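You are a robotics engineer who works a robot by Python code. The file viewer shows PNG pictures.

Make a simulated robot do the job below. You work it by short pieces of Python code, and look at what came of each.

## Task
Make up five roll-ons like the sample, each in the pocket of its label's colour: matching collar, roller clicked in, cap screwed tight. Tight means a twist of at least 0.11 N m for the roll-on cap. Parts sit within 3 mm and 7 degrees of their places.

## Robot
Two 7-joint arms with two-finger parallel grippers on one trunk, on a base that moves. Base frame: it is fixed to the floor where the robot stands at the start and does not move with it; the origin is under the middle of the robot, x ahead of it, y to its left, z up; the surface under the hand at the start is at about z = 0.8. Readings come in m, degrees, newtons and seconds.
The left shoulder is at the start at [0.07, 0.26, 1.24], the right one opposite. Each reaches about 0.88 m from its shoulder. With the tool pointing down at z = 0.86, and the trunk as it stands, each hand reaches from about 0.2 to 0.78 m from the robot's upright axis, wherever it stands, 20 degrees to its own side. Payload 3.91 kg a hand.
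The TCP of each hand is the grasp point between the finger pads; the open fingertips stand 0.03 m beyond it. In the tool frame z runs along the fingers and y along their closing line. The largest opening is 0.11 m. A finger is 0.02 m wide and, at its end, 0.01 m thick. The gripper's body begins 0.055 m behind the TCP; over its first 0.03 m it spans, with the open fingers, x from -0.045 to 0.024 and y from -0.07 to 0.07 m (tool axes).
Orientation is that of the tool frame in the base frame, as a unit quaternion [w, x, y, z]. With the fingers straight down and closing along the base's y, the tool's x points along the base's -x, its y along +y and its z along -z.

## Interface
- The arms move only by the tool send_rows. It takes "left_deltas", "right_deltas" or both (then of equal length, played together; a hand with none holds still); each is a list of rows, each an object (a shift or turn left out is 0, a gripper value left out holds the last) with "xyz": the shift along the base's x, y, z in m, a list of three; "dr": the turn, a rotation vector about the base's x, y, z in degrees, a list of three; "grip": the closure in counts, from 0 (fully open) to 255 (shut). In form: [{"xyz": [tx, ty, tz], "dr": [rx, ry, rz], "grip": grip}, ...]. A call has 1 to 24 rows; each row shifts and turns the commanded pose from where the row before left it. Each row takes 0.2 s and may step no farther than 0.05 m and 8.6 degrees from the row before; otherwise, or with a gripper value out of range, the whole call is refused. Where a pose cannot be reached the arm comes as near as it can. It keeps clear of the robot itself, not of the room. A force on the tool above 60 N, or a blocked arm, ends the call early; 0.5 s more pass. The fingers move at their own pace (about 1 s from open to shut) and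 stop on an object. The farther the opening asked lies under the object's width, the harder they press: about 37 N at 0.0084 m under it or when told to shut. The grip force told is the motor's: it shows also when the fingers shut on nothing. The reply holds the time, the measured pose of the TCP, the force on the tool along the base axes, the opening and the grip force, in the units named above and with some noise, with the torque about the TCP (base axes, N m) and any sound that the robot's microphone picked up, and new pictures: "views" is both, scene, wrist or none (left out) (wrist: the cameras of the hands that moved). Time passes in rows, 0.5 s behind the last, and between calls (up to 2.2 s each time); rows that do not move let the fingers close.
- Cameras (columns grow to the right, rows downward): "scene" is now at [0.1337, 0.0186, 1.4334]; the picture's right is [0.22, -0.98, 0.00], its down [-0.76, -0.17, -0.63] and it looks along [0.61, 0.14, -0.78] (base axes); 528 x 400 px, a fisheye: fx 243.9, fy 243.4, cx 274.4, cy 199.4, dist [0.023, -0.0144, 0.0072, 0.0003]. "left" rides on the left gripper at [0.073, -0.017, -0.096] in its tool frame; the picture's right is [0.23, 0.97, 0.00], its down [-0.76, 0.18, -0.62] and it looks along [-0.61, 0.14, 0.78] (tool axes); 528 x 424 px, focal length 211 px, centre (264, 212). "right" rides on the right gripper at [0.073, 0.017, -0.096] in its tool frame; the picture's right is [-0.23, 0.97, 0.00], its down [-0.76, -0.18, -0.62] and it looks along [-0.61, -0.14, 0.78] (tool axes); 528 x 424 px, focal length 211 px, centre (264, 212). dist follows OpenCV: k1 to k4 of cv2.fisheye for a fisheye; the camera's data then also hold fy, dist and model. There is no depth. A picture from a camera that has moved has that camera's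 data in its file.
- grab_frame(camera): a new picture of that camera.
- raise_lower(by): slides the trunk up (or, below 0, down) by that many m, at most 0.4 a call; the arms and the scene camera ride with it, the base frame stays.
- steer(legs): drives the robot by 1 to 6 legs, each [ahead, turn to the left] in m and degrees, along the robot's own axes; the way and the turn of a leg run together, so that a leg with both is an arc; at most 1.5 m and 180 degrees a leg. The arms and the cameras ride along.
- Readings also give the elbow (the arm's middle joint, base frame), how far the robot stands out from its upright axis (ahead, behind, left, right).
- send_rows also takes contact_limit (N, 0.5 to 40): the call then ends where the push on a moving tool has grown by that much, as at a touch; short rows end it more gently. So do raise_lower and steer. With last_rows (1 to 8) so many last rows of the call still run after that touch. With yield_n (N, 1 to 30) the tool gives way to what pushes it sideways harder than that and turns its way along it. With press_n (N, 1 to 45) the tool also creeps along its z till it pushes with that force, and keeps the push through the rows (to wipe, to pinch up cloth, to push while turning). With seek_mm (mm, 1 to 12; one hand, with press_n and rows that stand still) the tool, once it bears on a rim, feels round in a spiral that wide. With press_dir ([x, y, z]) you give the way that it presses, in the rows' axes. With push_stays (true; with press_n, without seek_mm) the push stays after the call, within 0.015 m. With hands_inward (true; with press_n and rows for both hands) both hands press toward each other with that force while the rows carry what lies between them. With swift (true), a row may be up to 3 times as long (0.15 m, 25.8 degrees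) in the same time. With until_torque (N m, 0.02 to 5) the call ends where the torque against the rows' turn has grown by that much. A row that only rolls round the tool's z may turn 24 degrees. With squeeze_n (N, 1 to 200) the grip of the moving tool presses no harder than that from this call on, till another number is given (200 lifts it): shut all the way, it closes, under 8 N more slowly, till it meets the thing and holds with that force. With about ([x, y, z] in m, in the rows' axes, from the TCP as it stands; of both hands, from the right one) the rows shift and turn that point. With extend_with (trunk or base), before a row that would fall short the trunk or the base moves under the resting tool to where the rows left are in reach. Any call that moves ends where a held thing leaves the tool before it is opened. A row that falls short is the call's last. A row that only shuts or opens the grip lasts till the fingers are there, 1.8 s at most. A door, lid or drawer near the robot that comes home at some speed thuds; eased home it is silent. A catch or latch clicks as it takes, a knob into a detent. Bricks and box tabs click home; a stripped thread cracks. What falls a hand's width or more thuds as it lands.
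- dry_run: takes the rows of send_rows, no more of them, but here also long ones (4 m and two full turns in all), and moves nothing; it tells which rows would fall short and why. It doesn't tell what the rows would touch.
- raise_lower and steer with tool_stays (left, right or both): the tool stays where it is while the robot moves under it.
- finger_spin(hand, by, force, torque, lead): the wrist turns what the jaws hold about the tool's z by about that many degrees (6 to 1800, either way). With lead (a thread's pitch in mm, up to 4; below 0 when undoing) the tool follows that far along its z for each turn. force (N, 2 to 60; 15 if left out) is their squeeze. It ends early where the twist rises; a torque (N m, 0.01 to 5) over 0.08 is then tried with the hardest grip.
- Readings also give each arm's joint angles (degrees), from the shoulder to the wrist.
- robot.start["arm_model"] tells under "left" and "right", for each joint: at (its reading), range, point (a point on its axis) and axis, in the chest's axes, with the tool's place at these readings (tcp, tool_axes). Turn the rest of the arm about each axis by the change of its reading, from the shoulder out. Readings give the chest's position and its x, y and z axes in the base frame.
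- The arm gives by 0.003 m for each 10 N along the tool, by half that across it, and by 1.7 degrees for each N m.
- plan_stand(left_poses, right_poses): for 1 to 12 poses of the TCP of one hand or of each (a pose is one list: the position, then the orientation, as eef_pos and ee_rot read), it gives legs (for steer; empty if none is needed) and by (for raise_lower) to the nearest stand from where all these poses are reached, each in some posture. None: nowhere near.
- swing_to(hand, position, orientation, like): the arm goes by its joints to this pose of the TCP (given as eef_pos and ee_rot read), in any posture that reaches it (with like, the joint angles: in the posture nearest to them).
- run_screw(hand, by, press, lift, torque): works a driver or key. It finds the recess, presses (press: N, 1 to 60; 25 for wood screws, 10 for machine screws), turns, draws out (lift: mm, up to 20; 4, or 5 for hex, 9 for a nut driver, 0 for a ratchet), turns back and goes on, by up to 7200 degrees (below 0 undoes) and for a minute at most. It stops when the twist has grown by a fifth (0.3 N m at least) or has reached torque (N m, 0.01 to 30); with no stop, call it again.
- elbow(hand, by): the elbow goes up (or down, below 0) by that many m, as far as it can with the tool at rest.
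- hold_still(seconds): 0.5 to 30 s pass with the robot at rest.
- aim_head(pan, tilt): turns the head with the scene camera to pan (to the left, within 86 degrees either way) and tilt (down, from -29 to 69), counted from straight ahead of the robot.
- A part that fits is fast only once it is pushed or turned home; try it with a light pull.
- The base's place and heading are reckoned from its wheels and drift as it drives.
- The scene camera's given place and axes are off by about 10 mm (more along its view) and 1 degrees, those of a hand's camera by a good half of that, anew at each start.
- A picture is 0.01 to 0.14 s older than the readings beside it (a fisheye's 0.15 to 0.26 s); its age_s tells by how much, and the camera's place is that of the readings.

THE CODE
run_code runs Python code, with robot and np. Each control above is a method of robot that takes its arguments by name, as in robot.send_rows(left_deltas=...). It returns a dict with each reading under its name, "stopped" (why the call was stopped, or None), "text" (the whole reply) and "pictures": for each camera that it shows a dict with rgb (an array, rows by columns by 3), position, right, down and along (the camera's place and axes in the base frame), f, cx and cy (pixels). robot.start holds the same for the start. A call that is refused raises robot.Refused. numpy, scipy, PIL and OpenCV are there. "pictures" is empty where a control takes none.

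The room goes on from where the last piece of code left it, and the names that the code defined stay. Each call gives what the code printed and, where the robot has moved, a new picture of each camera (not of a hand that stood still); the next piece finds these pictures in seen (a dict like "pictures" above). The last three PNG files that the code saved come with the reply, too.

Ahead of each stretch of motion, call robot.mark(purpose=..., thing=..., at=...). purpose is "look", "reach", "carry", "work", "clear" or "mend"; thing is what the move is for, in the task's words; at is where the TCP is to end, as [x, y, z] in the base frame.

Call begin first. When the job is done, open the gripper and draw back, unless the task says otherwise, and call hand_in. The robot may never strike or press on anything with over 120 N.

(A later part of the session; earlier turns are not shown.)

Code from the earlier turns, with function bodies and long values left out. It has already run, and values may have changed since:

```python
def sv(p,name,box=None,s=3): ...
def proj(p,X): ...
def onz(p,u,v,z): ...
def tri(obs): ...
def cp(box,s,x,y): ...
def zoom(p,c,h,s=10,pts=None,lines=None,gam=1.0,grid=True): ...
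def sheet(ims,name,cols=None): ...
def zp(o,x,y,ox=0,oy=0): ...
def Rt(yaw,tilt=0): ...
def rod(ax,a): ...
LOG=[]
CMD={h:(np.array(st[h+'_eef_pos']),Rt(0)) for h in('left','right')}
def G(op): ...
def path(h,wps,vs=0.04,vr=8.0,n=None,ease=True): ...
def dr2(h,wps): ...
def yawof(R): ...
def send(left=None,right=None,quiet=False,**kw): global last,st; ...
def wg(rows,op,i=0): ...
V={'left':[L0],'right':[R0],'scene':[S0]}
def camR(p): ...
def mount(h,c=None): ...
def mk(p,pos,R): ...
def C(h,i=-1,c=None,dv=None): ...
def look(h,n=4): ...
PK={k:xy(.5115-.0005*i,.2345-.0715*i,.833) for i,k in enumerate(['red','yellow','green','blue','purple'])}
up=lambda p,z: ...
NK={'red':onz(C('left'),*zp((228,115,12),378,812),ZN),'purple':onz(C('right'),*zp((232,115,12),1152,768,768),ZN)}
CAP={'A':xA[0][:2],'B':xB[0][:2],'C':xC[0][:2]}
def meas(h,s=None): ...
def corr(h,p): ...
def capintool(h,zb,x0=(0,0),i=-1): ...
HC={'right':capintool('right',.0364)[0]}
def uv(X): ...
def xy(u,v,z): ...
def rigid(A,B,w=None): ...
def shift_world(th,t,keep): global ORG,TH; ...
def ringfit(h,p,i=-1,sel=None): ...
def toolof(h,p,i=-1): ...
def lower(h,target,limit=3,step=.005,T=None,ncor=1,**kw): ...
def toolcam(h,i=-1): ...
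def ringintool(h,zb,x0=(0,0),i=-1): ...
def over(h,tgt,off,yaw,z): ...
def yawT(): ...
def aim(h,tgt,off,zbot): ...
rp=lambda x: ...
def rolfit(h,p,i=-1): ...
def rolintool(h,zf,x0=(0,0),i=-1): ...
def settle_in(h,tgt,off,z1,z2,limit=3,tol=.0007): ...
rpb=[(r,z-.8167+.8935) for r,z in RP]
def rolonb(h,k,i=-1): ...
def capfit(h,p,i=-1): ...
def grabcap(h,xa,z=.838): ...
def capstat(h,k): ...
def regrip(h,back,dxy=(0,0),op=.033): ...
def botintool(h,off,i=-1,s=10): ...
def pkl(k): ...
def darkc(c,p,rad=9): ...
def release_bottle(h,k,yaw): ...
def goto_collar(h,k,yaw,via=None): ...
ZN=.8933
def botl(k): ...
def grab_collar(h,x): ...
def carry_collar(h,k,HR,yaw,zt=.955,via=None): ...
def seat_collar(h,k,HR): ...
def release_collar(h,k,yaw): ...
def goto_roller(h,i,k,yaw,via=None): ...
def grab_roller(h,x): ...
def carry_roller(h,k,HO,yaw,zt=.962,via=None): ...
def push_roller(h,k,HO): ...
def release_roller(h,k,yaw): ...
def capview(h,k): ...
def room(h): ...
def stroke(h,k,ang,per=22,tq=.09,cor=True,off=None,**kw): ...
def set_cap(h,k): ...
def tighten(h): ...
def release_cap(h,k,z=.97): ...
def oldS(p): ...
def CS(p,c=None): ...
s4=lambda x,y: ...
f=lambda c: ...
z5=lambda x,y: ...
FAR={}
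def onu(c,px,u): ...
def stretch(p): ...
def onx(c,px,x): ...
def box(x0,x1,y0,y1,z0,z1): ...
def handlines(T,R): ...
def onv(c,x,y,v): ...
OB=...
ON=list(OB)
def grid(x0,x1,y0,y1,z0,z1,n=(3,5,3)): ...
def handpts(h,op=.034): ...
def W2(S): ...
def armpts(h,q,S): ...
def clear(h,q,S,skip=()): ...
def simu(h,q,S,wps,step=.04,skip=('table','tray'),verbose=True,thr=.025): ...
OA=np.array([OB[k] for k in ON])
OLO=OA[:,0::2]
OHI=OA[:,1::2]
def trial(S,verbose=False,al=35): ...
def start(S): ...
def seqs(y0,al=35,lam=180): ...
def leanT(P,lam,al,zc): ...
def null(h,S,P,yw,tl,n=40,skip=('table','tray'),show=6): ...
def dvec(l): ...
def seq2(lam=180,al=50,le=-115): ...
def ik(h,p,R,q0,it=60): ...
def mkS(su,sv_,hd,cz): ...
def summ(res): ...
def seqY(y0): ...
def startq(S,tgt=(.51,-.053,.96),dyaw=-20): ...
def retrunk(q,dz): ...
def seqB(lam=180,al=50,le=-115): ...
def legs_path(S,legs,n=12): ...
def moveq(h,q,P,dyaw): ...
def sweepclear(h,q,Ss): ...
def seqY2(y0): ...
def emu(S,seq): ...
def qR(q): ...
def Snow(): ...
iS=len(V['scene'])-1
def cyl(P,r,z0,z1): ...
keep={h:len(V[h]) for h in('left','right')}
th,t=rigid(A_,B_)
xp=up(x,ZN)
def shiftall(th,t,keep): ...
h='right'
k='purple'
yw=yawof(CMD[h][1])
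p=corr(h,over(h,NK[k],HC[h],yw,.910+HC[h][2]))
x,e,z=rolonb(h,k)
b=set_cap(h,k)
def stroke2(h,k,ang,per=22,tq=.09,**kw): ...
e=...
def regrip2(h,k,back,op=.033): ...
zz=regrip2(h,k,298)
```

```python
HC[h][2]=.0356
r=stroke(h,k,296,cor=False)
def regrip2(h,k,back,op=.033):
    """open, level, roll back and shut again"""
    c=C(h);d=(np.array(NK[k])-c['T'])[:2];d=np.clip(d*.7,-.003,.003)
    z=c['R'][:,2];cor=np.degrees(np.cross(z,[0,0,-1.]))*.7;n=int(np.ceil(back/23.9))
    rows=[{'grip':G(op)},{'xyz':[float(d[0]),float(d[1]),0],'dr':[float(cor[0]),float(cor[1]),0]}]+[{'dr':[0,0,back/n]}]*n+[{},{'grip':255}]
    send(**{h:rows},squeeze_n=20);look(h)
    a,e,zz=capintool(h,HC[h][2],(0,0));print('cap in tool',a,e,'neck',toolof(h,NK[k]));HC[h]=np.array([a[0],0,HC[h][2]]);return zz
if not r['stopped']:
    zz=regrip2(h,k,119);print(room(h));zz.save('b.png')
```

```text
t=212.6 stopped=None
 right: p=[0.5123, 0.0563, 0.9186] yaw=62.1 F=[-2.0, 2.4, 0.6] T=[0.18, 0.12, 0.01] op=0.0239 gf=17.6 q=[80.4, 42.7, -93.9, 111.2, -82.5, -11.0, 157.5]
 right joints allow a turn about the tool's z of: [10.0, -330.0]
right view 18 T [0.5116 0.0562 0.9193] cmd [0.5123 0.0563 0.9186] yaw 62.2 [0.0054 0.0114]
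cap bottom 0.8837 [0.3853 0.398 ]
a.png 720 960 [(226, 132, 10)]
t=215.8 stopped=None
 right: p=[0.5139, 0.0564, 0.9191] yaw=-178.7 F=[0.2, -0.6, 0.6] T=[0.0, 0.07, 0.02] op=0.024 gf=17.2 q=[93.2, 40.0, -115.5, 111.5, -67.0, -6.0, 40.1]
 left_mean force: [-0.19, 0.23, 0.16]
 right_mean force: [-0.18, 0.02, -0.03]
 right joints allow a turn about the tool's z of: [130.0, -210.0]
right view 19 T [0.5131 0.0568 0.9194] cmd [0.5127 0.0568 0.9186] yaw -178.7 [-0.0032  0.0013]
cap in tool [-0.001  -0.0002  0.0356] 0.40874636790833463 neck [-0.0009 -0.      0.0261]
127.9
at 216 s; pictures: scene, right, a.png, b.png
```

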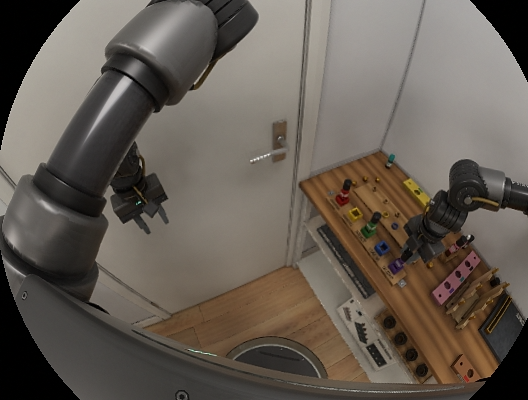

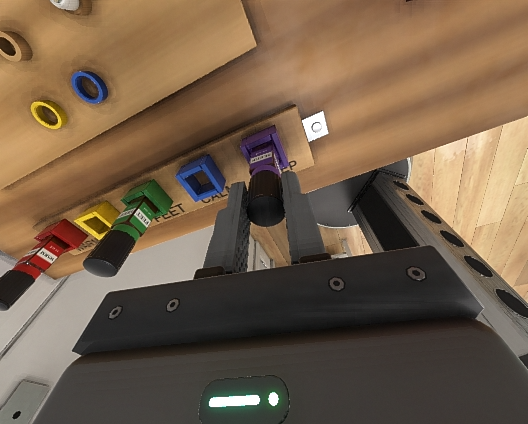

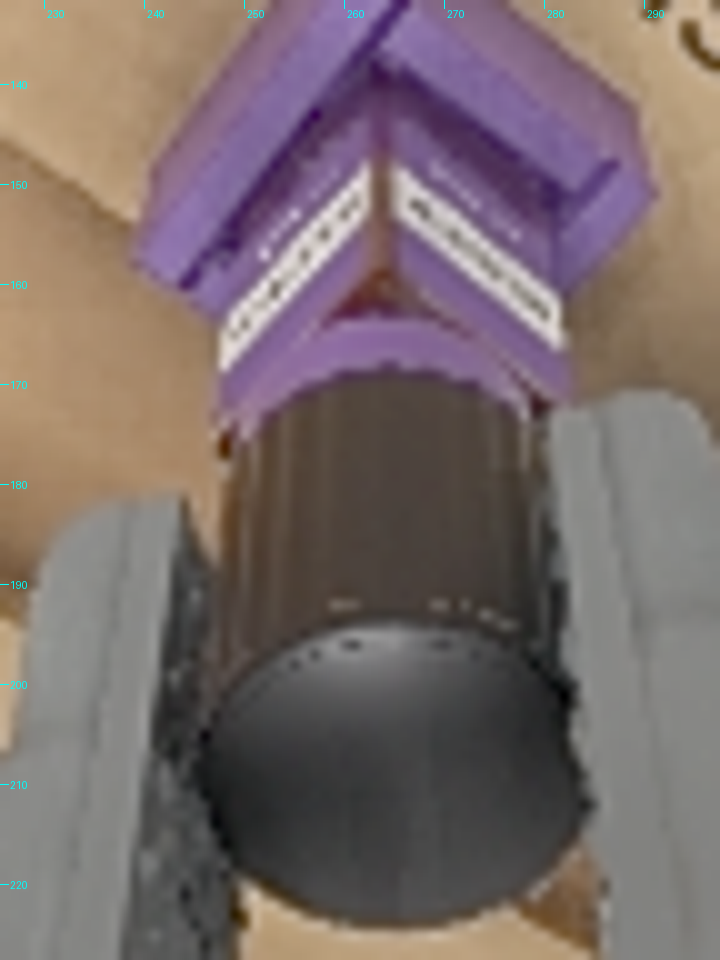

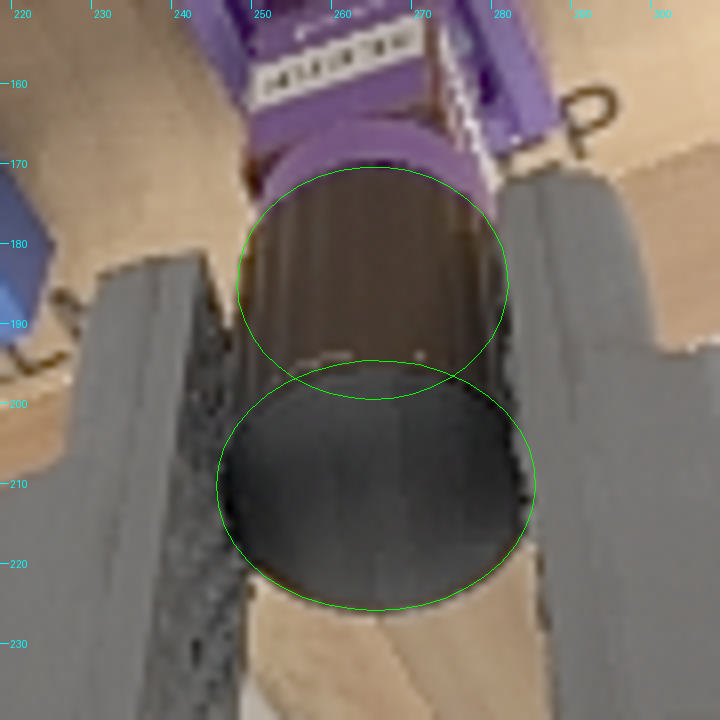

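```python
r=stroke(h,k,120,per=8,tq=.13,cor=False)
r=robot.hold_still(seconds=.5);last=r;LOG.append(r);print(r['right_torque'],r['right_ft_force'],[l for l in r['text'].split('\n') if 'mean' in l or 'sound' in l])
```

```text
t=218.7 stopped=stopped in row 12 (right hand): the torque grew by the amount asked; the commanded pose is now the measured one
 right: p=[0.5139, 0.0557, 0.9185] yaw=98.4 F=[0.9, 0.3, 0.0] T=[-0.01, -0.02, -0.01] op=0.024 gf=16.6 q=[87.5, 41.6, -106.1, 111.2, -73.9, -8.1, 121.9]
 right joints allow a turn about the tool's z of: [50.0, -300.0]
 stopped in row 12 (right hand): the torque grew by the amount asked; the commanded pose is now the measured one
right view 20 T [0.5126 0.0561 0.9188] cmd [0.5139 0.0557 0.9185] yaw 98.5 [-0.0017  0.0018]
cap bottom 0.8832 [-0.2462 -0.2948]
a.png 720 960 [(226, 132, 10)]
[-0.02, -0.03, -0.01] [0.1, -0.7, 0.9] ['left_mean force: [-0.14, 0.1, -0.06]', 'right_mean force: [0.18, -0.48, 0.6]']
at 219 s; pictures: scene, right, a.png
```

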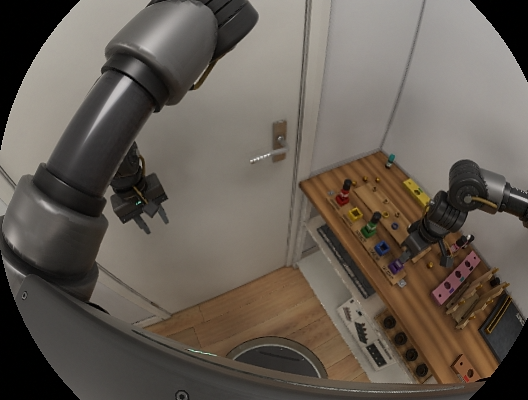

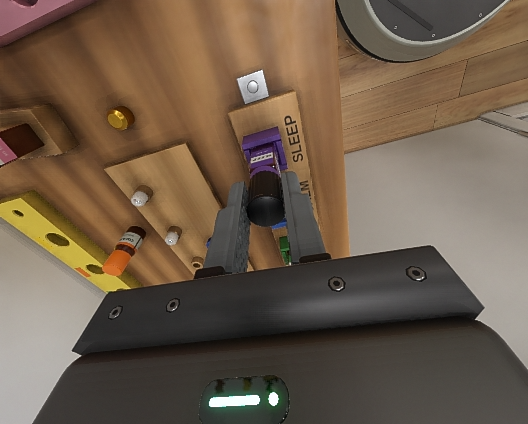

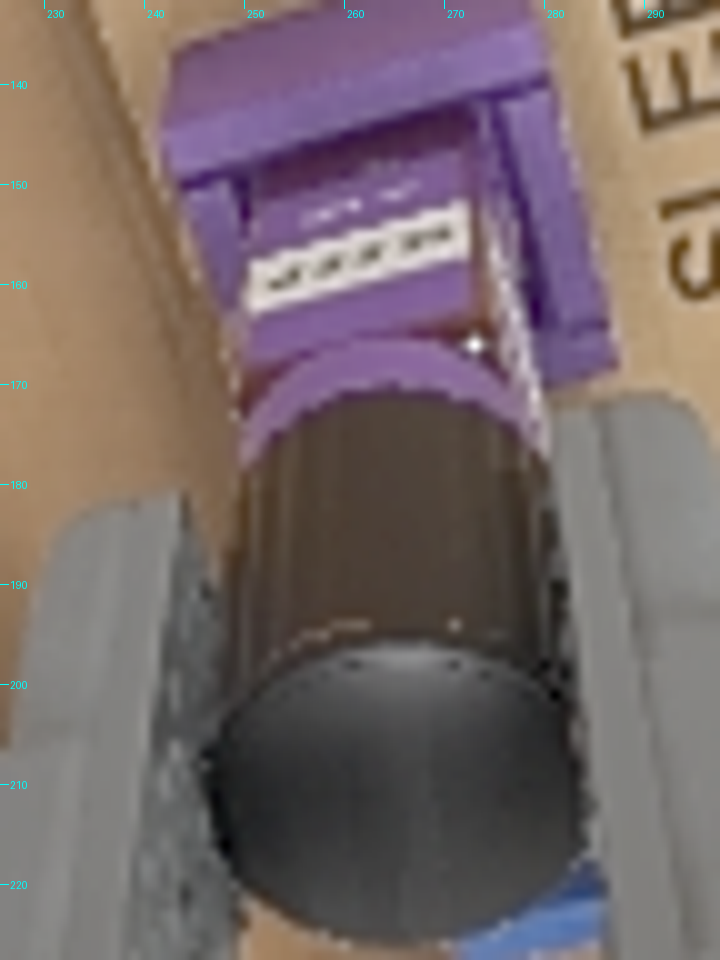

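```python
for i,r_ in enumerate(LOG):
    if 'left_torque' in r_ and ('torque grew' in (r_['stopped'] or '')) :
        for r2 in LOG[i:i+5]: print(r2['t'],round(yawof(qR(r2['left_ee_rot'])),1),r2['left_joint angles'][6],r2['left_torque'])
        print()
def tighten(h,first=2.5,step=.8,goal=.15):
    for i in range(8):
        r=send(**{h:[{'dr':[0,0,-first if i==0 else -step]},{},{}]},quiet=True);tz=r[h+'_torque'][2];print('yaw %.1f'%yawof(meas(h)[1]),r[h+'_torque'],r[h+'_ft_force'],[l for l in r['text'].split('\n') if 'sound' in l])
        if tz>=goal: return True
    return False
print(tighten(h))
```

```text
93.0 84.2 -126.6 [0.0, 0.06, 0.03]
93.7 82.1 -128.7 [0.01, 0.0, 0.1]
94.4 79.9 -130.5 [0.0, 0.08, 0.2]
96.0 83.3 -130.9 [-0.01, 0.0, -0.01]
98.2 128.3 -55.3 [-0.01, 0.0, 0.04]

182.4 65.2 -122.7 [-0.02, -0.04, -0.01]
183.1 61.7 -126.6 [-0.01, -0.08, -0.02]
183.8 60.3 -128.0 [-0.05, 0.01, 0.02]
184.5 59.1 -129.2 [-0.07, 0.02, 0.2]
186.1 60.8 -130.5 [0.03, -0.01, -0.02]

218.7 111.3 -154.2 [0.02, 0.04, 0.0]
219.2 111.3 -154.2 [-0.01, -0.04, -0.02]

yaw 96.0 [-0.02, 0.07, 0.0] [-0.6, -0.2, 1.8] []
yaw 95.3 [0.04, 0.13, 0.01] [-1.2, 0.1, -0.4] []
yaw 94.5 [0.01, 0.18, 0.07] [-2.4, -0.4, 1.0] []
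yaw 93.8 [-0.09, -0.01, 0.08] [-0.8, -2.3, 2.5] []
yaw 93.2 [0.01, 0.1, 0.15] [-1.9, -0.3, 0.5] []
True
at 223 s; pictures: scene, right
```

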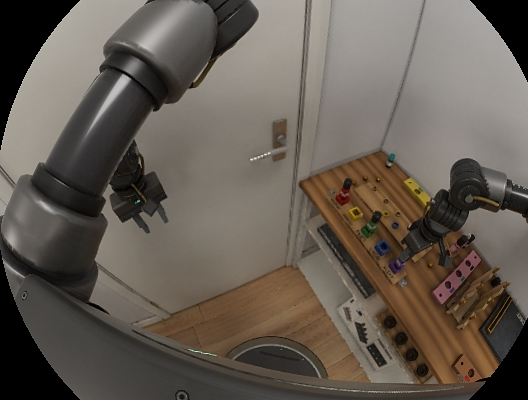

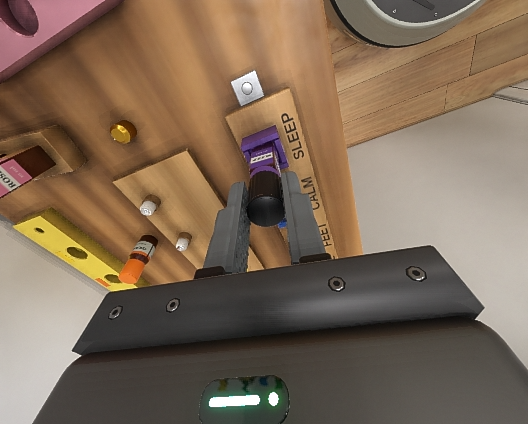

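```python
f_=robot.grab_frame(camera='right');print([k_ for k_ in f_])
if 'right_torque' in f_:
    print(np.array([robot.grab_frame(camera='right')['right_torque'] for _ in range(8)]).T)
```

```text
['stopped', 'text', 'taken', 'pictures']
at 223 s; pictures: none, as the robot has not moved
```

```python
r=send(right=[{'dr':[0,0,-.6]},{}])
```

```text
t=223.4 stopped=None
 right: p=[0.5124, 0.0562, 0.9191] yaw=92.6 F=[-1.4, -0.4, 0.0] T=[-0.01, -0.02, 0.2] op=0.024 gf=17.3 q=[90.6, 41.2, -110.4, 111.5, -70.8, -6.5, 128.4]
 right joints allow a turn about the tool's z of: [40.0, -300.0]
at 223 s; pictures: scene
```

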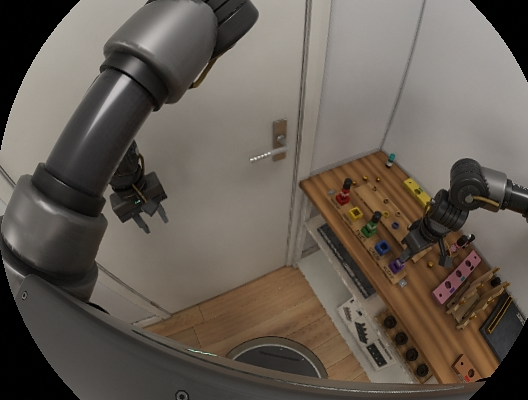

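```python
release_cap(h,k,z=.965)
sheet([zoom(C(h),(262,170),(36,48),10,gam=.6)],'b.png')
robot.mark(purpose='look',thing='yellow and blue bottles',at=list(CMD[h][0]))
r=robot.aim_head(pan=-52,tilt=42);last=r;LOG.append(r)
p=look('scene',8);sv(p,'a.png',s=3)
```

```text
t=224.9 stopped=None
 right: p=[0.513, 0.0579, 0.9662] yaw=94.5 F=[-0.3, -1.2, -0.4] T=[-0.03, -0.02, -0.01] op=0.0397 gf=0.1 q=[99.0, 40.9, -112.9, 115.2, -71.9, -0.9, 130.1]
 right joints allow a turn about the tool's z of: [40.0, -300.0]
right view 21 T [0.5129 0.0575 0.9659] cmd [0.5139 0.0557 0.965 ] yaw 94.4 [ 0.0012 -0.0018]
b.png 720 960 [(226, 122, 10)]
at 227 s; pictures: scene, right, b.png, a.png
```

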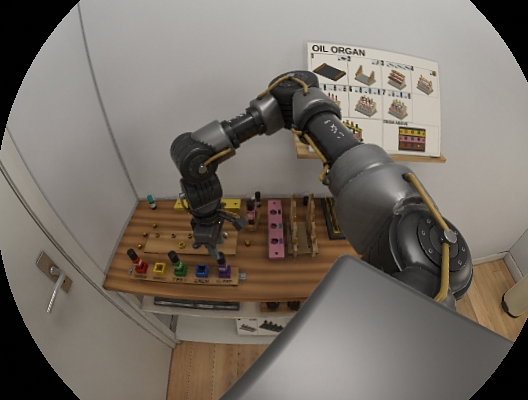

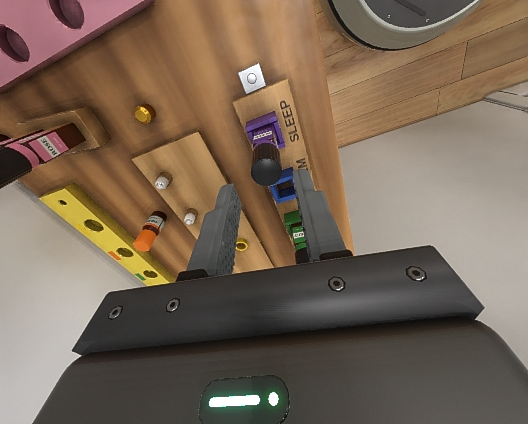

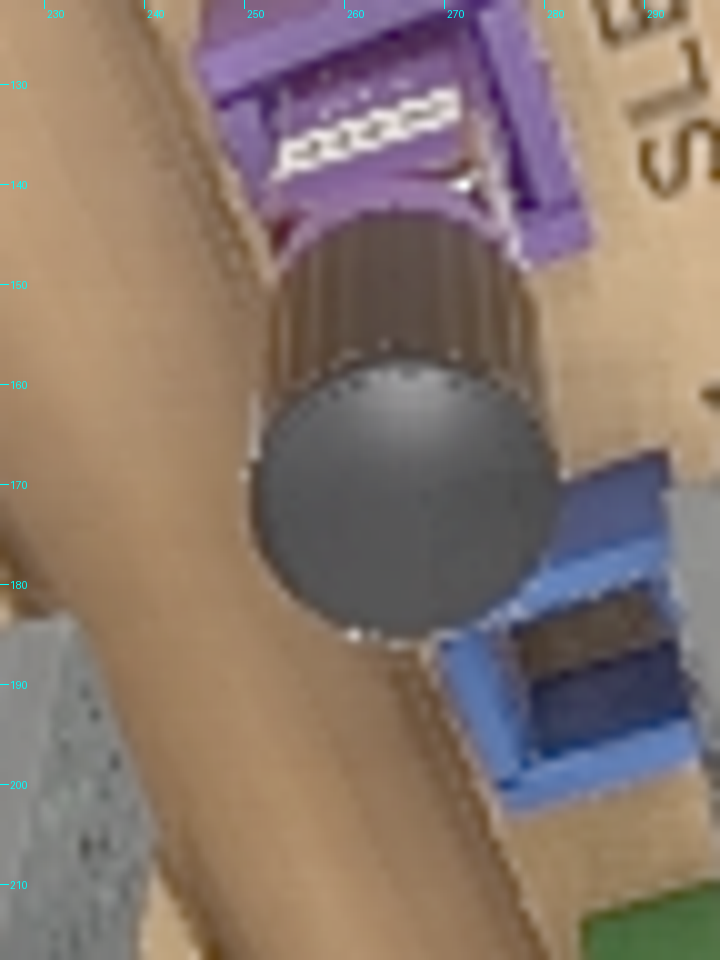

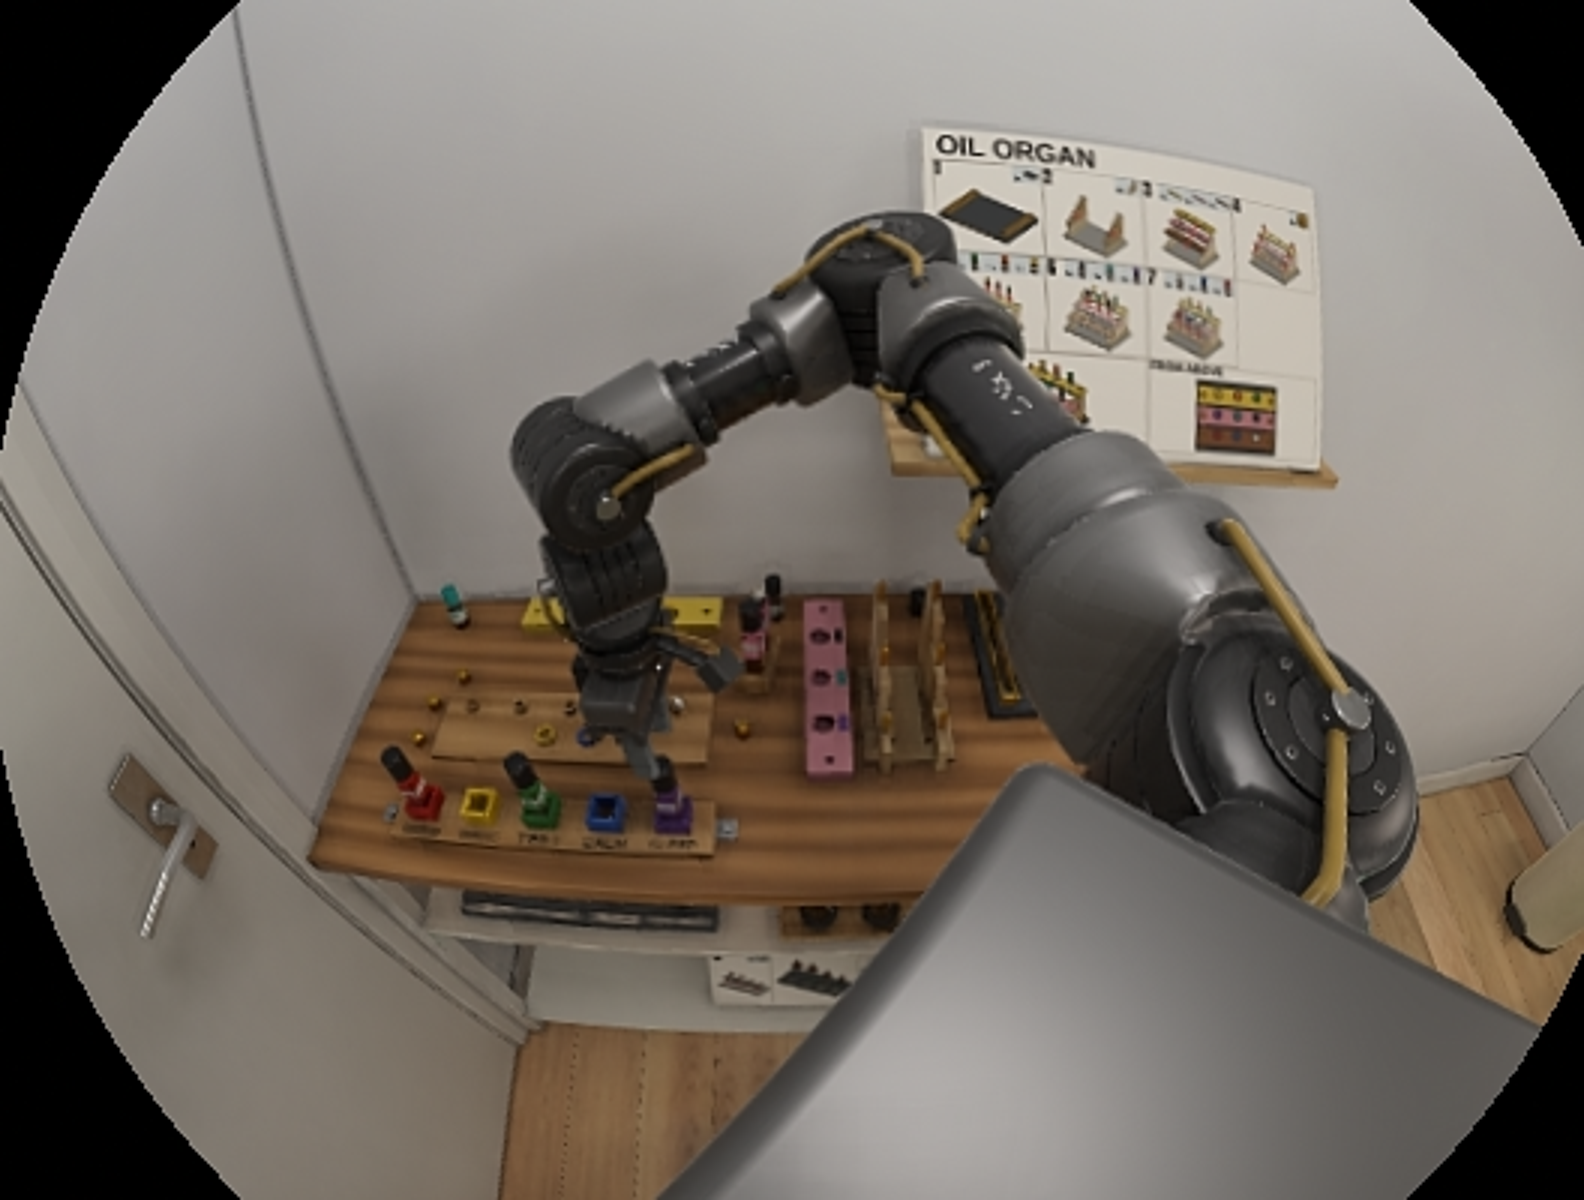

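```python
def shiftcam(c,th,t):
    M=rod(np.array([0,0,1.]),th);return mk(c,M@c['position']+np.r_[t,0],M@camR(c))
TH1,T1=th,t.copy()
cN=CS(V['scene'][-1]);cO=shiftcam(CS(V['scene'][5]),TH1,T1)
def obl(k):
    b=OB[k];return [np.array([xy(*p) for p in l]) for l in box(*b)]
def dense(L,n=8): return [np.linspace(l[0],l[-1],n) if len(l)==2 else l for l in L]
Ls=dense(obl('shelf'))
sheet([zoom(cN,(305,148),(22,22),14,lines=Ls,gam=.8),zoom(cN,(432,152),(22,22),14,lines=Ls,gam=.8),zoom(cO,(188,85),(22,22),14,lines=Ls,gam=.8),zoom(cO,(305,60),(22,22),14,lines=Ls,gam=.8)],'a.png',cols=2)
Ls=sum([pkl(k) for k in PK],[])+dense(obl('plate')+obl('pink'))+cyl(CAP['E'],.0124,.8,.83)
zoom(cN,(235,240),(115,55),7,lines=Ls,gam=.8).save('b.png')
```

```text
a.png 616 616 [(283, 126, 14), (410, 130, 14), (166, 63, 14), (283, 38, 14)]
at 227 s; pictures: a.png, b.png
```

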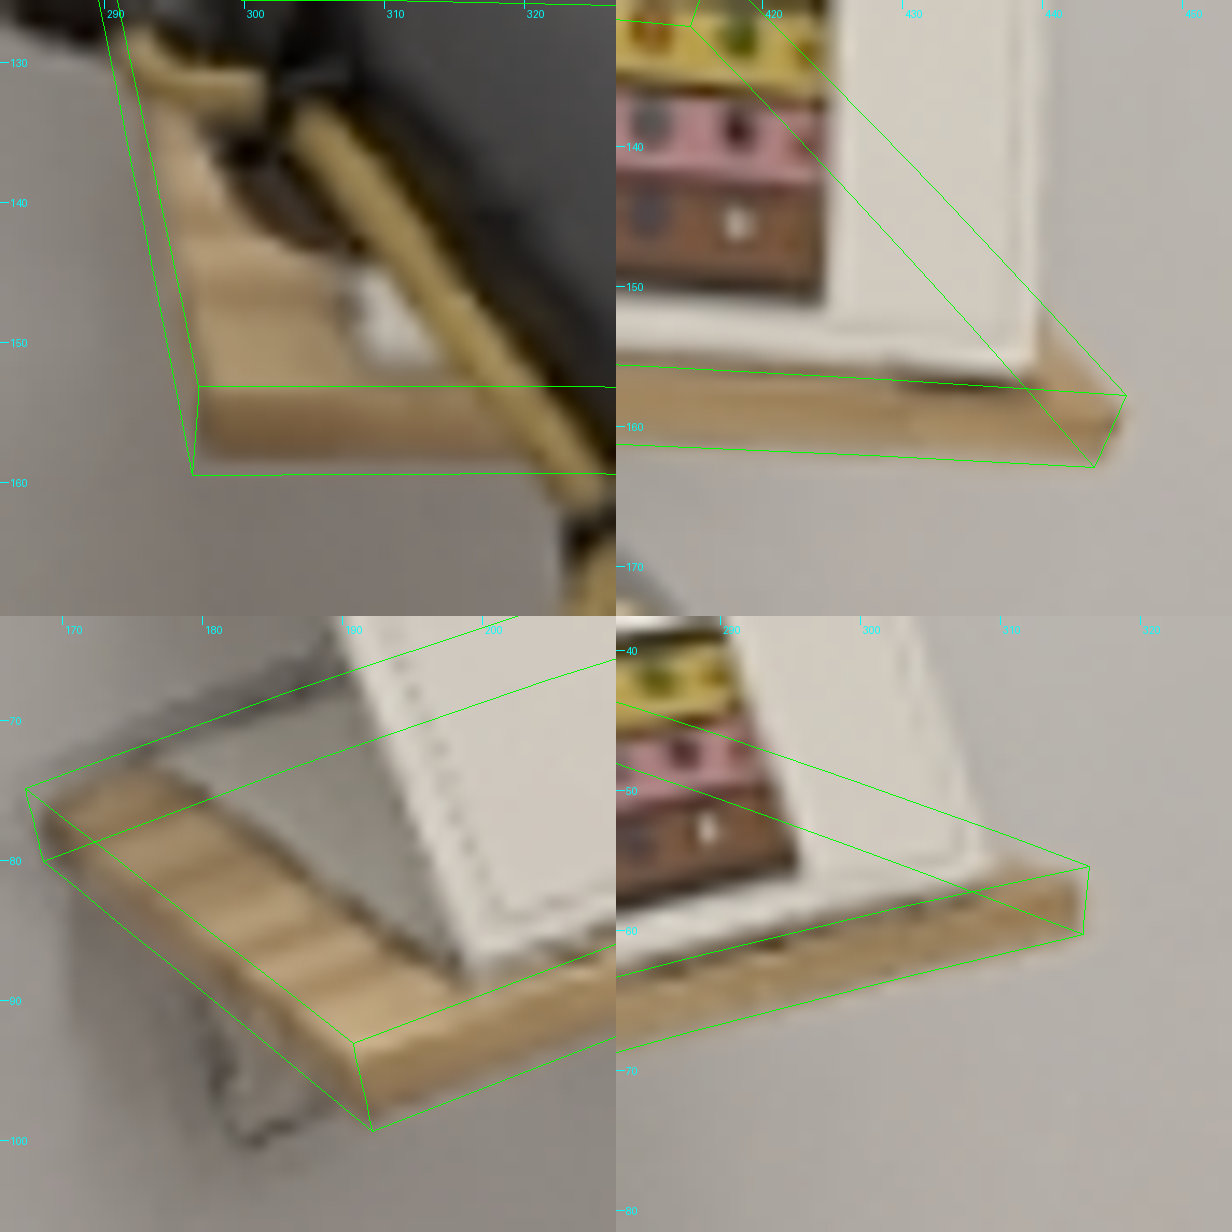

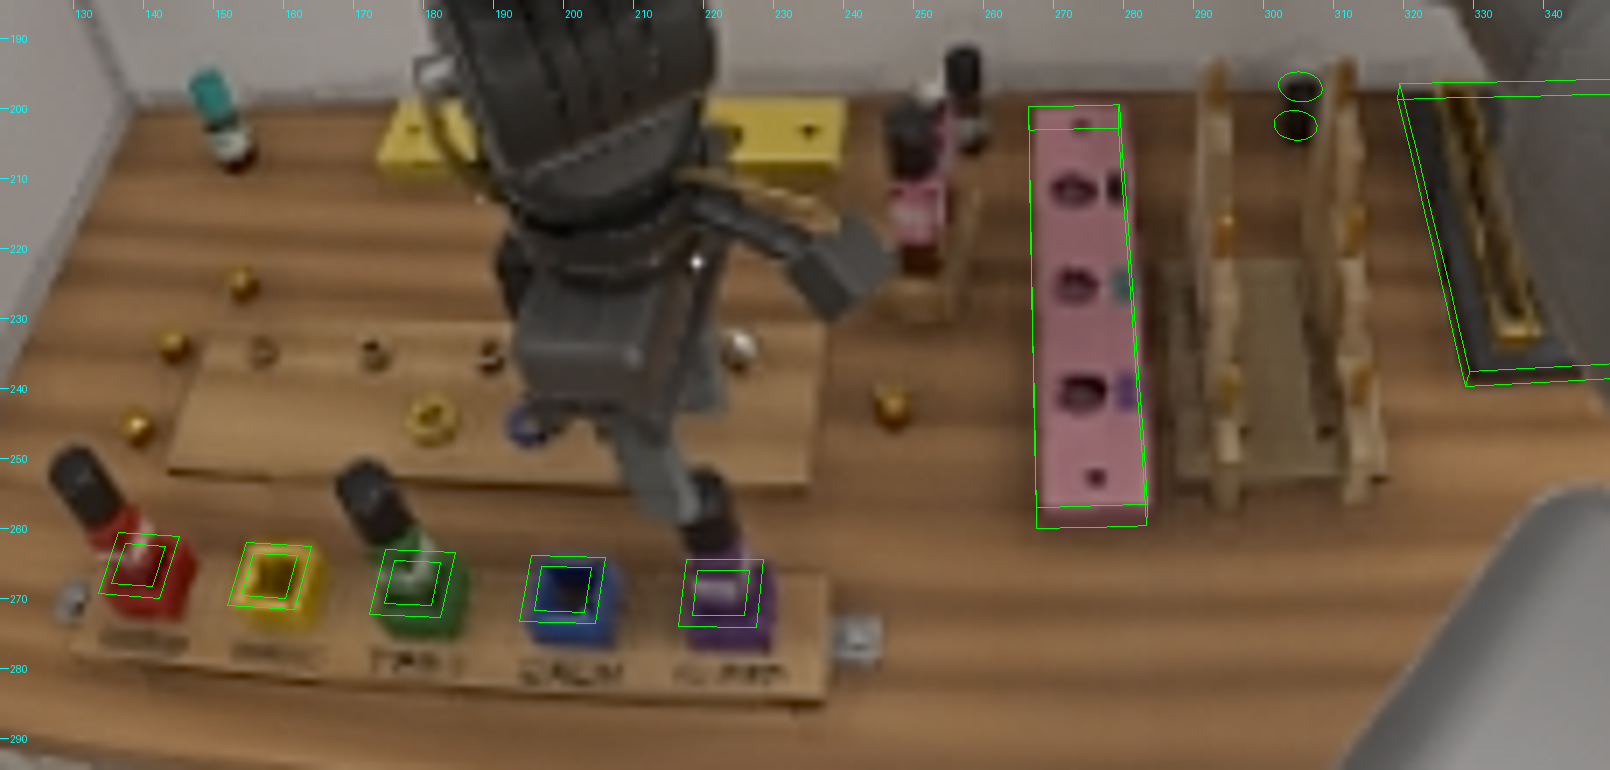

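```python
def vcam(h,T,R):
    t_,M=mount(h,None);R=R.as_matrix();return mk(V[h][-1],np.array(T)+R@t_,R@M)
def TW(P): return xy(P[0],P[1],P[2])
def RW(yw,tl=0): return Rt(yw+yawT(),tl)
def tw(seq): return [(TW(P),RW(yw,tl)) for _,P,yw,tl in seq]
def qnow(h='right'): return np.array(last[h+'_joint angles'])
print(Snow(),uv(CMD[h][0]),yawof(CMD[h][1])-yawT(),{k_:uv(v_) for k_,v_ in FAR.items()})
for P,yw,tl in(((.58,-.69,.95),0,10),((.58,-.69,.95),25,10),((.58,-.67,.95),35,10),((.585,-.70,.94),40,10),((.585,-.70,.94),20,15)):
    c=vcam(h,TW(P),RW(yw,tl));print(P,yw,tl,'yellow',proj(c,up(FAR['yellow'],.86)).round(),'blue',proj(c,up(FAR['blue'],.8)).round(),proj(c,up(FAR['blue'],.88)).round(),'capD',proj(c,FAR['capD']).round())
seq=[('mid',(.53,-.2,.965),70,0),('mid',(.55,-.42,.96),50,3),('mid',(.57,-.62,.955),35,8),('hov',(.585,-.70,.94),25,12)]
simu(h,qnow(),Snow(),seq,thr=.05);print(dr2(h,tw(seq)))
```

```text
(-0.006898280948033318, -0.22447850071022468, 49.69757782701642, 1.2705) [ 0.5113 -0.0558] 82.59594904601616 {'blue': array([ 0.8162, -0.7709]), 'yellow': array([ 0.5987, -0.7049]), 'capD': array([ 0.5867, -0.641 ]), 'redtop': array([ 0.7337, -0.748 ]), 'yeltop': array([ 0.6551, -0.7474]), 'whitetop': array([ 0.5794, -0.7477]), 'bluetop': array([ 0.5416, -0.6968])}
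(0.58, -0.69, 0.95) 0 10 yellow [250. 159.] blue [248. 240.] [248. 280.] capD [310. 117.]
(0.58, -0.69, 0.95) 25 10 yellow [241. 154.] blue [190. 232.] [181. 273.] capD [305. 137.]
(0.58, -0.67, 0.95) 35 10 yellow [217. 143.] blue [153. 221.] [136. 265.] capD [283. 138.]
(0.585, -0.7, 0.94) 40 10 yellow [249. 155.] blue [158. 223.] [141. 268.] capD [309. 152.]
(0.585, -0.7, 0.94) 20 15 yellow [252. 150.] blue [205. 227.] [200. 269.] capD [319. 125.]
mid       [ 102   64 -117  131  -75   -6  135] elb [ 0.61 -0.41  1.3 ] ro purple:25(hand)
mid       [  97  109 -106  132  -82   -9  113] elb [ 0.46 -0.65  1.25] 
mid       [  97  132 -100  105  -79   -4   77] elb [ 0.32 -0.71  1.24] poster:46(flange)
hov       [  99  135 -102   88  -73   -1   68] elb [ 0.3  -0.71  1.23] poster:44(flange)
every row is in reach
at 227 s; pictures: scene
```

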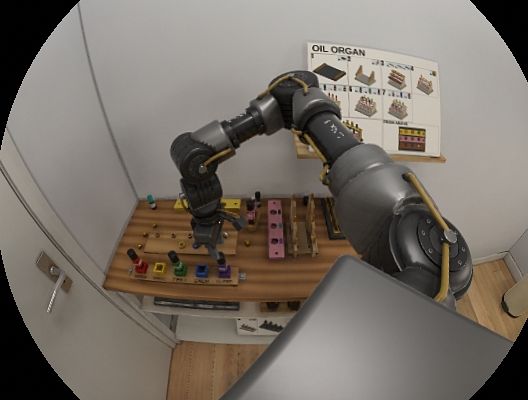

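```python
seq=[('mid',(.53,-.2,.965),70,0),('mid',(.555,-.42,.96),55,3),('mid',(.57,-.61,.955),42,8),('hov',(.582,-.692,.942),35,10)]
robot.mark(purpose='reach',thing='yellow bottle',at=[*FAR['yellow'][:2],.87])
rows=wg(path(h,tw(seq),vs=.04),.034,8);print(len(rows));send(right=rows);look(h,8);print(Snow())
c=C(h);sv(c,'a.png',s=3)
sheet([zoom(c,up(FAR['yellow'],.85),(30,36),10,gam=.6),zoom(c,up(FAR['blue'],.84),(30,36),10,gam=.6)],'b.png')
```

```text
18
t=230.6 stopped=None
 right: p=[0.7152, -0.555, 0.9374] yaw=47.1 F=[0.3, 0.2, -0.4] T=[0.02, 0.01, 0.02] op=0.034 gf=0.0 q=[80.4, 130.6, -108.2, 91.4, -55.0, 9.8, 66.9]
 right joints allow a turn about the tool's z of: [110.0, -270.0]
right view 22 T [ 0.7149 -0.5542  0.9381] cmd [ 0.7158 -0.5518  0.942 ] yaw 47.1 [0.1188 0.1298]
(-0.006842202878428821, -0.22469496144594694, 49.69253150866753, 1.2706)
b.png 600 720 [(213, 116, 10), (129, 214, 10)]
at 231 s; pictures: scene, right, a.png, b.png
```

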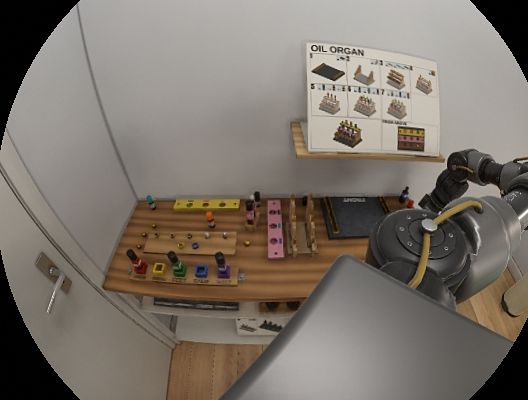

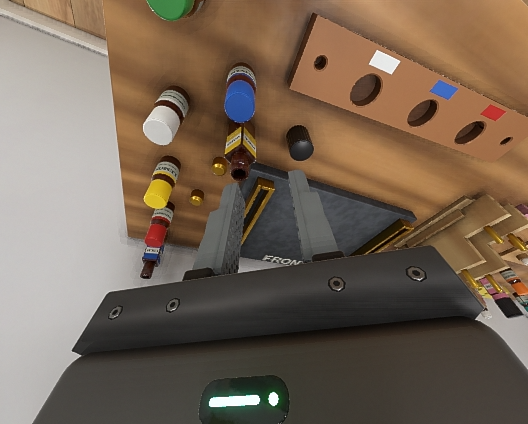

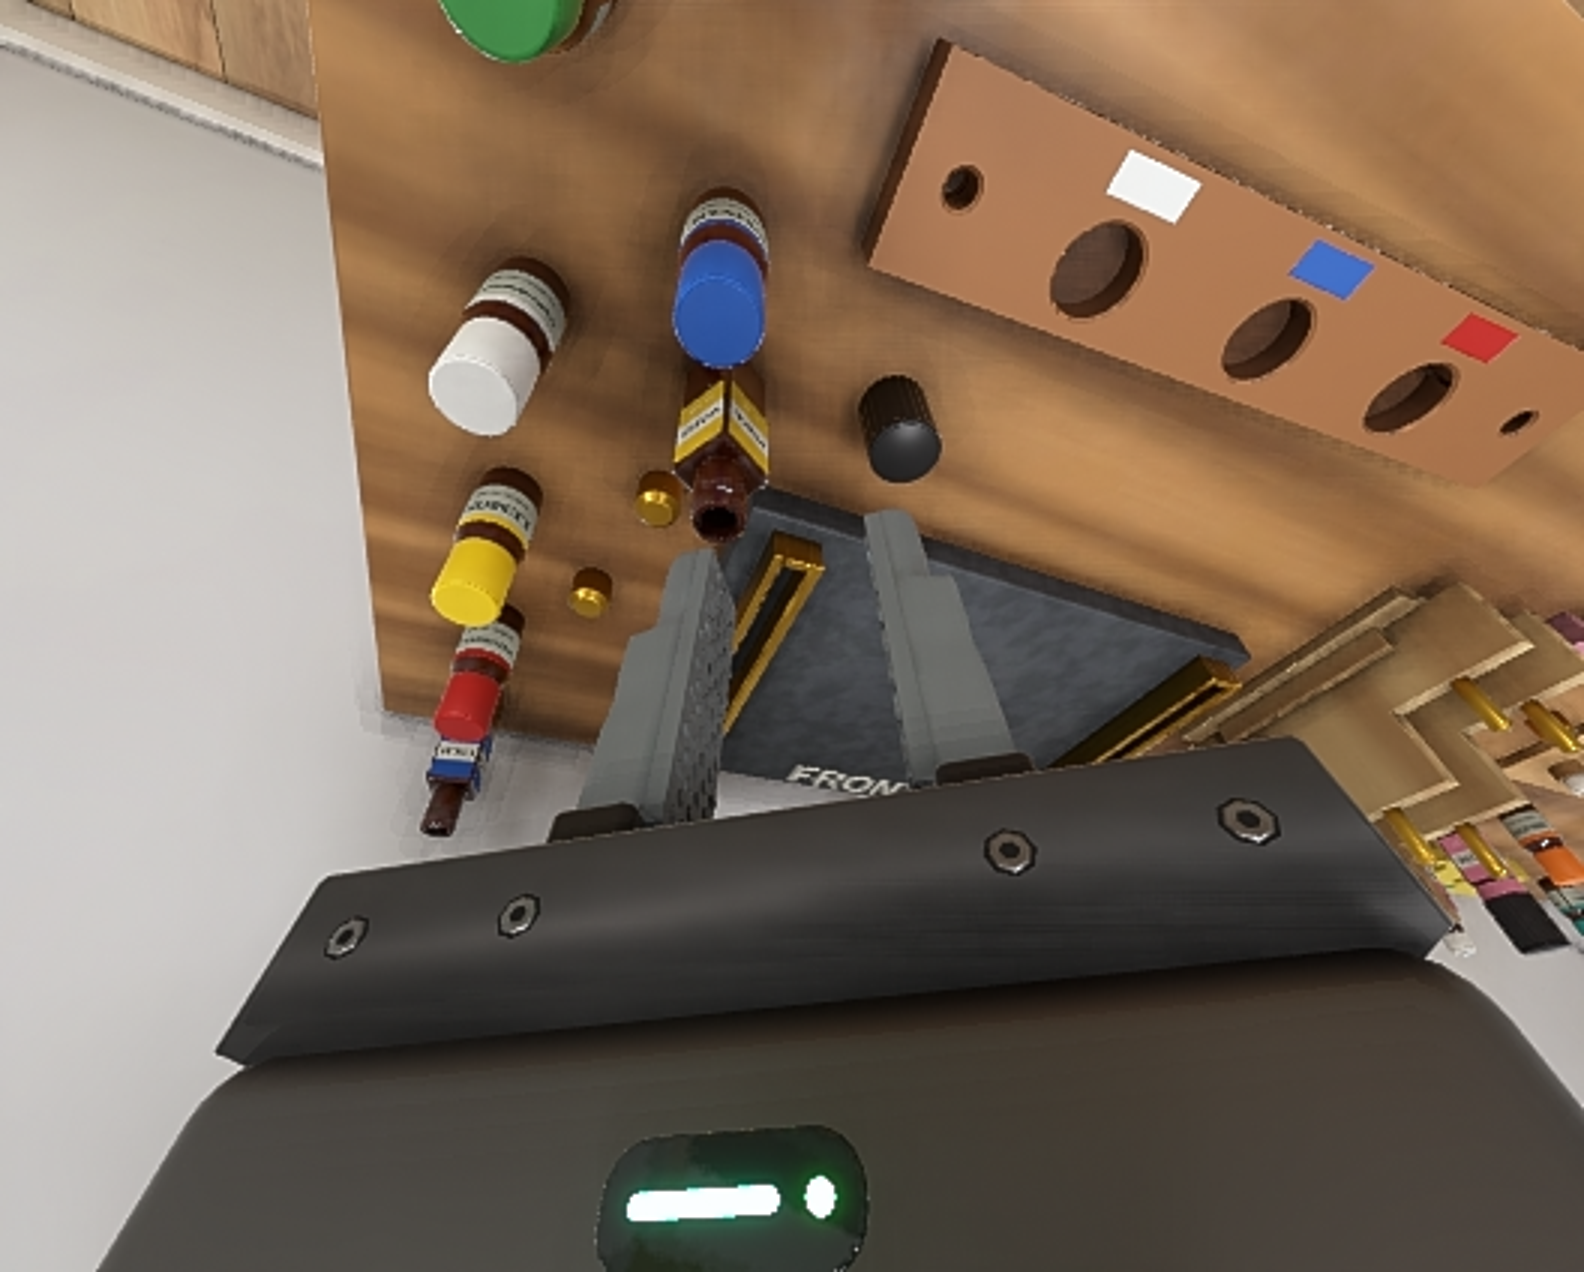

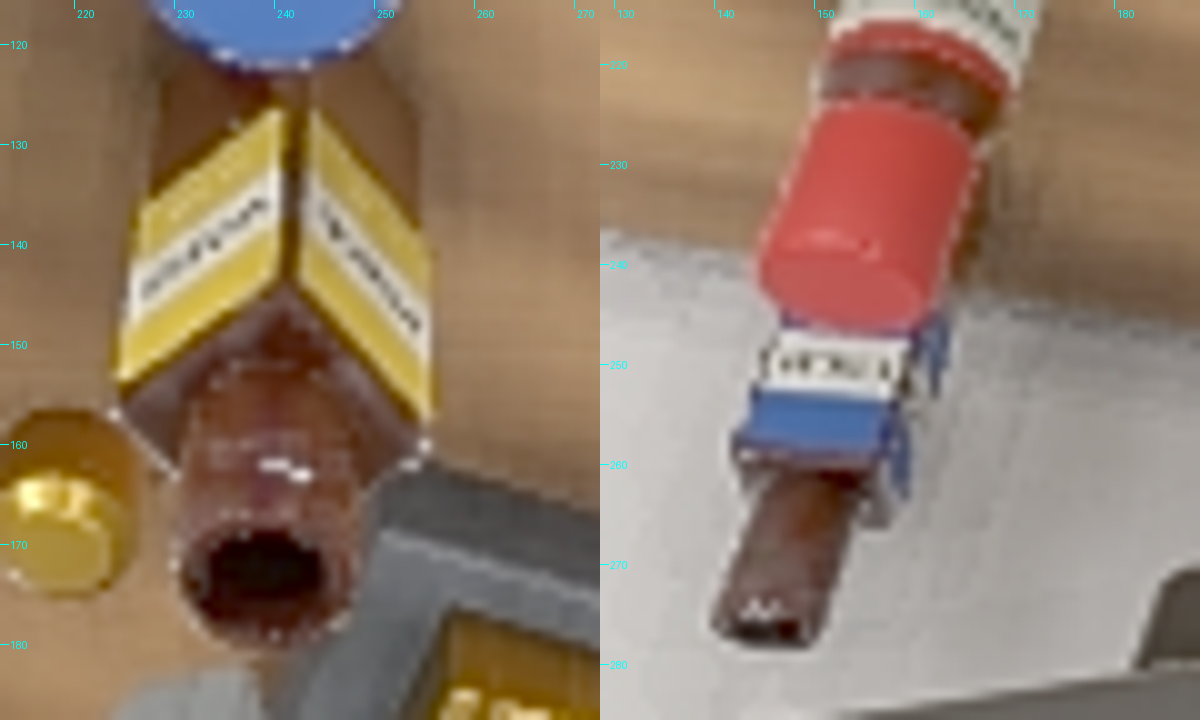

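```python
iY=len(V[h])-1;cY=C(h);o1=(213,116,10);o2=(129,214,10)
P3=[uv(onz(cY,*zp(o1,*q_),.8612)) for q_ in((115,403),(290,280),(433,442))];m_=uv(onz(cY,*zp(o1,268,570),.8815))
ang=lambda d:np.degrees(np.arctan2(d[1],d[0]))
print('yellow corners',P3,'centre',(P3[0]+P3[2])/2,'mouth',m_,'sides',[(np.linalg.norm(P3[i]-P3[1]),ang(P3[i]-P3[1])) for i in(0,2)],'diag',ang(P3[2]-P3[0]))
P3b=[uv(onz(cY,*zp(o2,*q_,600),.8612)) for q_ in((735,455),(878,467),(893,528))];mb=uv(onz(cY,*zp(o2,765,627,600),.8815))
print('blue corners',P3b,'centre',(P3b[0]+P3b[2])/2,'mouth',mb,'sides',[(np.linalg.norm(P3b[i]-P3b[1]),ang(P3b[i]-P3b[1])) for i in(0,2)])
x,e=capfit(h,FAR['capD']);print('cap D',uv(x),e)
# dropper tops, triangulated with the scene picture from the drive
cM=shiftcam(CS(V['scene'][iS]),TH1,T1);om=(60,120,7)
for nm,a_,b_ in(('white',(477,393),(805,483)),('blue',(718,320),(812,585))):
    X,e=tri([(cY,*cp((0,0),3,*a_)),(cM,*zp(om,*b_))]);print(nm,uv(X),X[2],e)
for nm,a_ in(('white',(477,393)),('blue',(718,320)),('yel',(467,600)),('red',(461,727))):
    print(nm,[(z_,uv(onz(cY,*cp((0,0),3,*a_),z_)).round(4).tolist()) for z_ in(.856,.86,.864)])
```

```text
yellow corners [array([ 0.6008, -0.7207]), array([ 0.5842, -0.7101]), array([ 0.5949, -0.6935])] centre [ 0.5979 -0.7071] mouth [ 0.5981 -0.7071] sides [(np.float64(0.019635062284840445), np.float64(-32.54364421250035)), (np.float64(0.01979332734352614), np.float64(57.19232459641693))] diag 102.09329464065587
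blue corners [array([ 0.8113, -0.7885]), array([ 0.8091, -0.7694]), array([ 0.8282, -0.7668])] centre [ 0.8198 -0.7776] mouth [ 0.8219 -0.7786] sides [(np.float64(0.01918185549996705), np.float64(-83.30327160513434)), (np.float64(0.019362090516712636), np.float64(7.7630134294265405))]
cap D [ 0.5879 -0.6455] 0.06261054216457307
white [ 0.6   -0.775] 0.8540966624462641 [array([-0. , -0.8]), array([-0.2, -0.1])]
blue [ 0.5586 -0.7203] 0.8554112623761816 [array([ 0. , -0.3]), array([-0.1, -0. ])]
white [(0.856, [0.5995, -0.7745]), (0.86, [0.5969, -0.7735]), (0.864, [0.5943, -0.7725])]
blue [(0.856, [0.5586, -0.7204]), (0.86, [0.557, -0.7207]), (0.864, [0.5554, -0.7211])]
yel [(0.856, [0.6827, -0.7751]), (0.86, [0.6781, -0.7741]), (0.864, [0.6734, -0.7731])]
red [(0.856, [0.7686, -0.7756]), (0.86, [0.7618, -0.7746]), (0.864, [0.7551, -0.7736])]
at 231 s; pictures: none, as the robot has not moved
```

```python
def setob(k,b):
    global ON,OA,OLO,OHI
    if b is None: OB.pop(k,None)
    else: OB[k]=b
    ON=list(OB);OA=np.array([OB[k] for k in ON]);OLO=OA[:,0::2];OHI=OA[:,1::2]
for k_,(u_,v_) in dict(dred=(.768,-.7755),dyel=(.683,-.775),dwhite=(.6,-.775),dblue=(.5586,-.7203)).items(): setob(k_,(u_-.01,u_+.01,v_-.01,v_+.01,.8,.856))
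FAR['yellow']=xy(.598,-.7071,.8815);FAR['blue']=xy(.8205,-.778,.8815);FAR['capD']=up(x,.83)
def tcp_for(Pw,R,off): return np.array(Pw)-R.as_matrix()@np.array(off)
def U3(X): return np.r_[uv(X),X[2]]
ywb,tlb=57.3,11;Rg=RW(ywb,tlb);Tg=tcp_for(up(FAR['yellow'],.852),Rg,[0,0,.02])
seq=[('a',U3(Tg)+[0,0,.052],ywb,tlb),('pre',U3(Tg)+[0,0,.032],ywb,tlb),('g',U3(Tg),ywb,tlb),('lift',U3(Tg)+[0,0,.05],ywb,tlb),('l2',(.57,-.62,.955),62,tlb),('mid',(.555,-.42,.96),70,tlb),('mid',(.555,-.2,.975),78,tlb),('mid',(.565,0,.975),85,tlb),('mid',(.55,.13,.96),90,tlb),('pk',(.511,.16,.92),90,tlb),('pk',(.511,.16,.883),90,tlb)]
simu(h,qnow(),Snow(),seq,thr=.04);print(dr2(h,tw(seq)))
```

```text
a         [  78  125 -113   81  -50   20   42] elb [ 0.36 -0.7   1.3 ] poster:24(J6) dblue:38(hand)
pre       [  81  124 -118   79  -48   20   42] elb [ 0.37 -0.7   1.29] dblue:19(hand) poster:22(J6)
g         [  86  122 -125   76  -45   19   41] elb [ 0.37 -0.69  1.27] dblue:9(hand) poster:25(J6) dwhite:31(hand)
lift      [  78  125 -114   81  -50   20   42] elb [ 0.36 -0.7   1.3 ] dblue:14(hand) poster:23(J6) dwhite:38(hand)
l2        [  75  130 -104  104  -55   10   53] elb [ 0.34 -0.7   1.32] poster:33(flange)
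mid       [ 76 113 -96 130 -61  -7  84] elb [ 0.43 -0.66  1.3 ] 
mid       [ 80  76 -86 131 -78 -11 116] elb [ 0.59 -0.48  1.25] 
mid       [ 83  45 -86 102 -80  -9 111] elb [ 0.61 -0.28  1.24] poster:26(elbow) ro purple:32(hand)
mid       [ 84  25 -89  74 -76  -6  98] elb [ 0.57 -0.15  1.24] ro green:19(hand)
pk        [ 81  18 -91  70 -73  -9 100] elb [ 0.54 -0.12  1.21] ro green:35(hand)
pk        [ 78  18 -92  67 -69 -10  97] elb [ 0.53 -0.12  1.19] ro green:29(hand)
every row is in reach
at 231 s; pictures: scene
```

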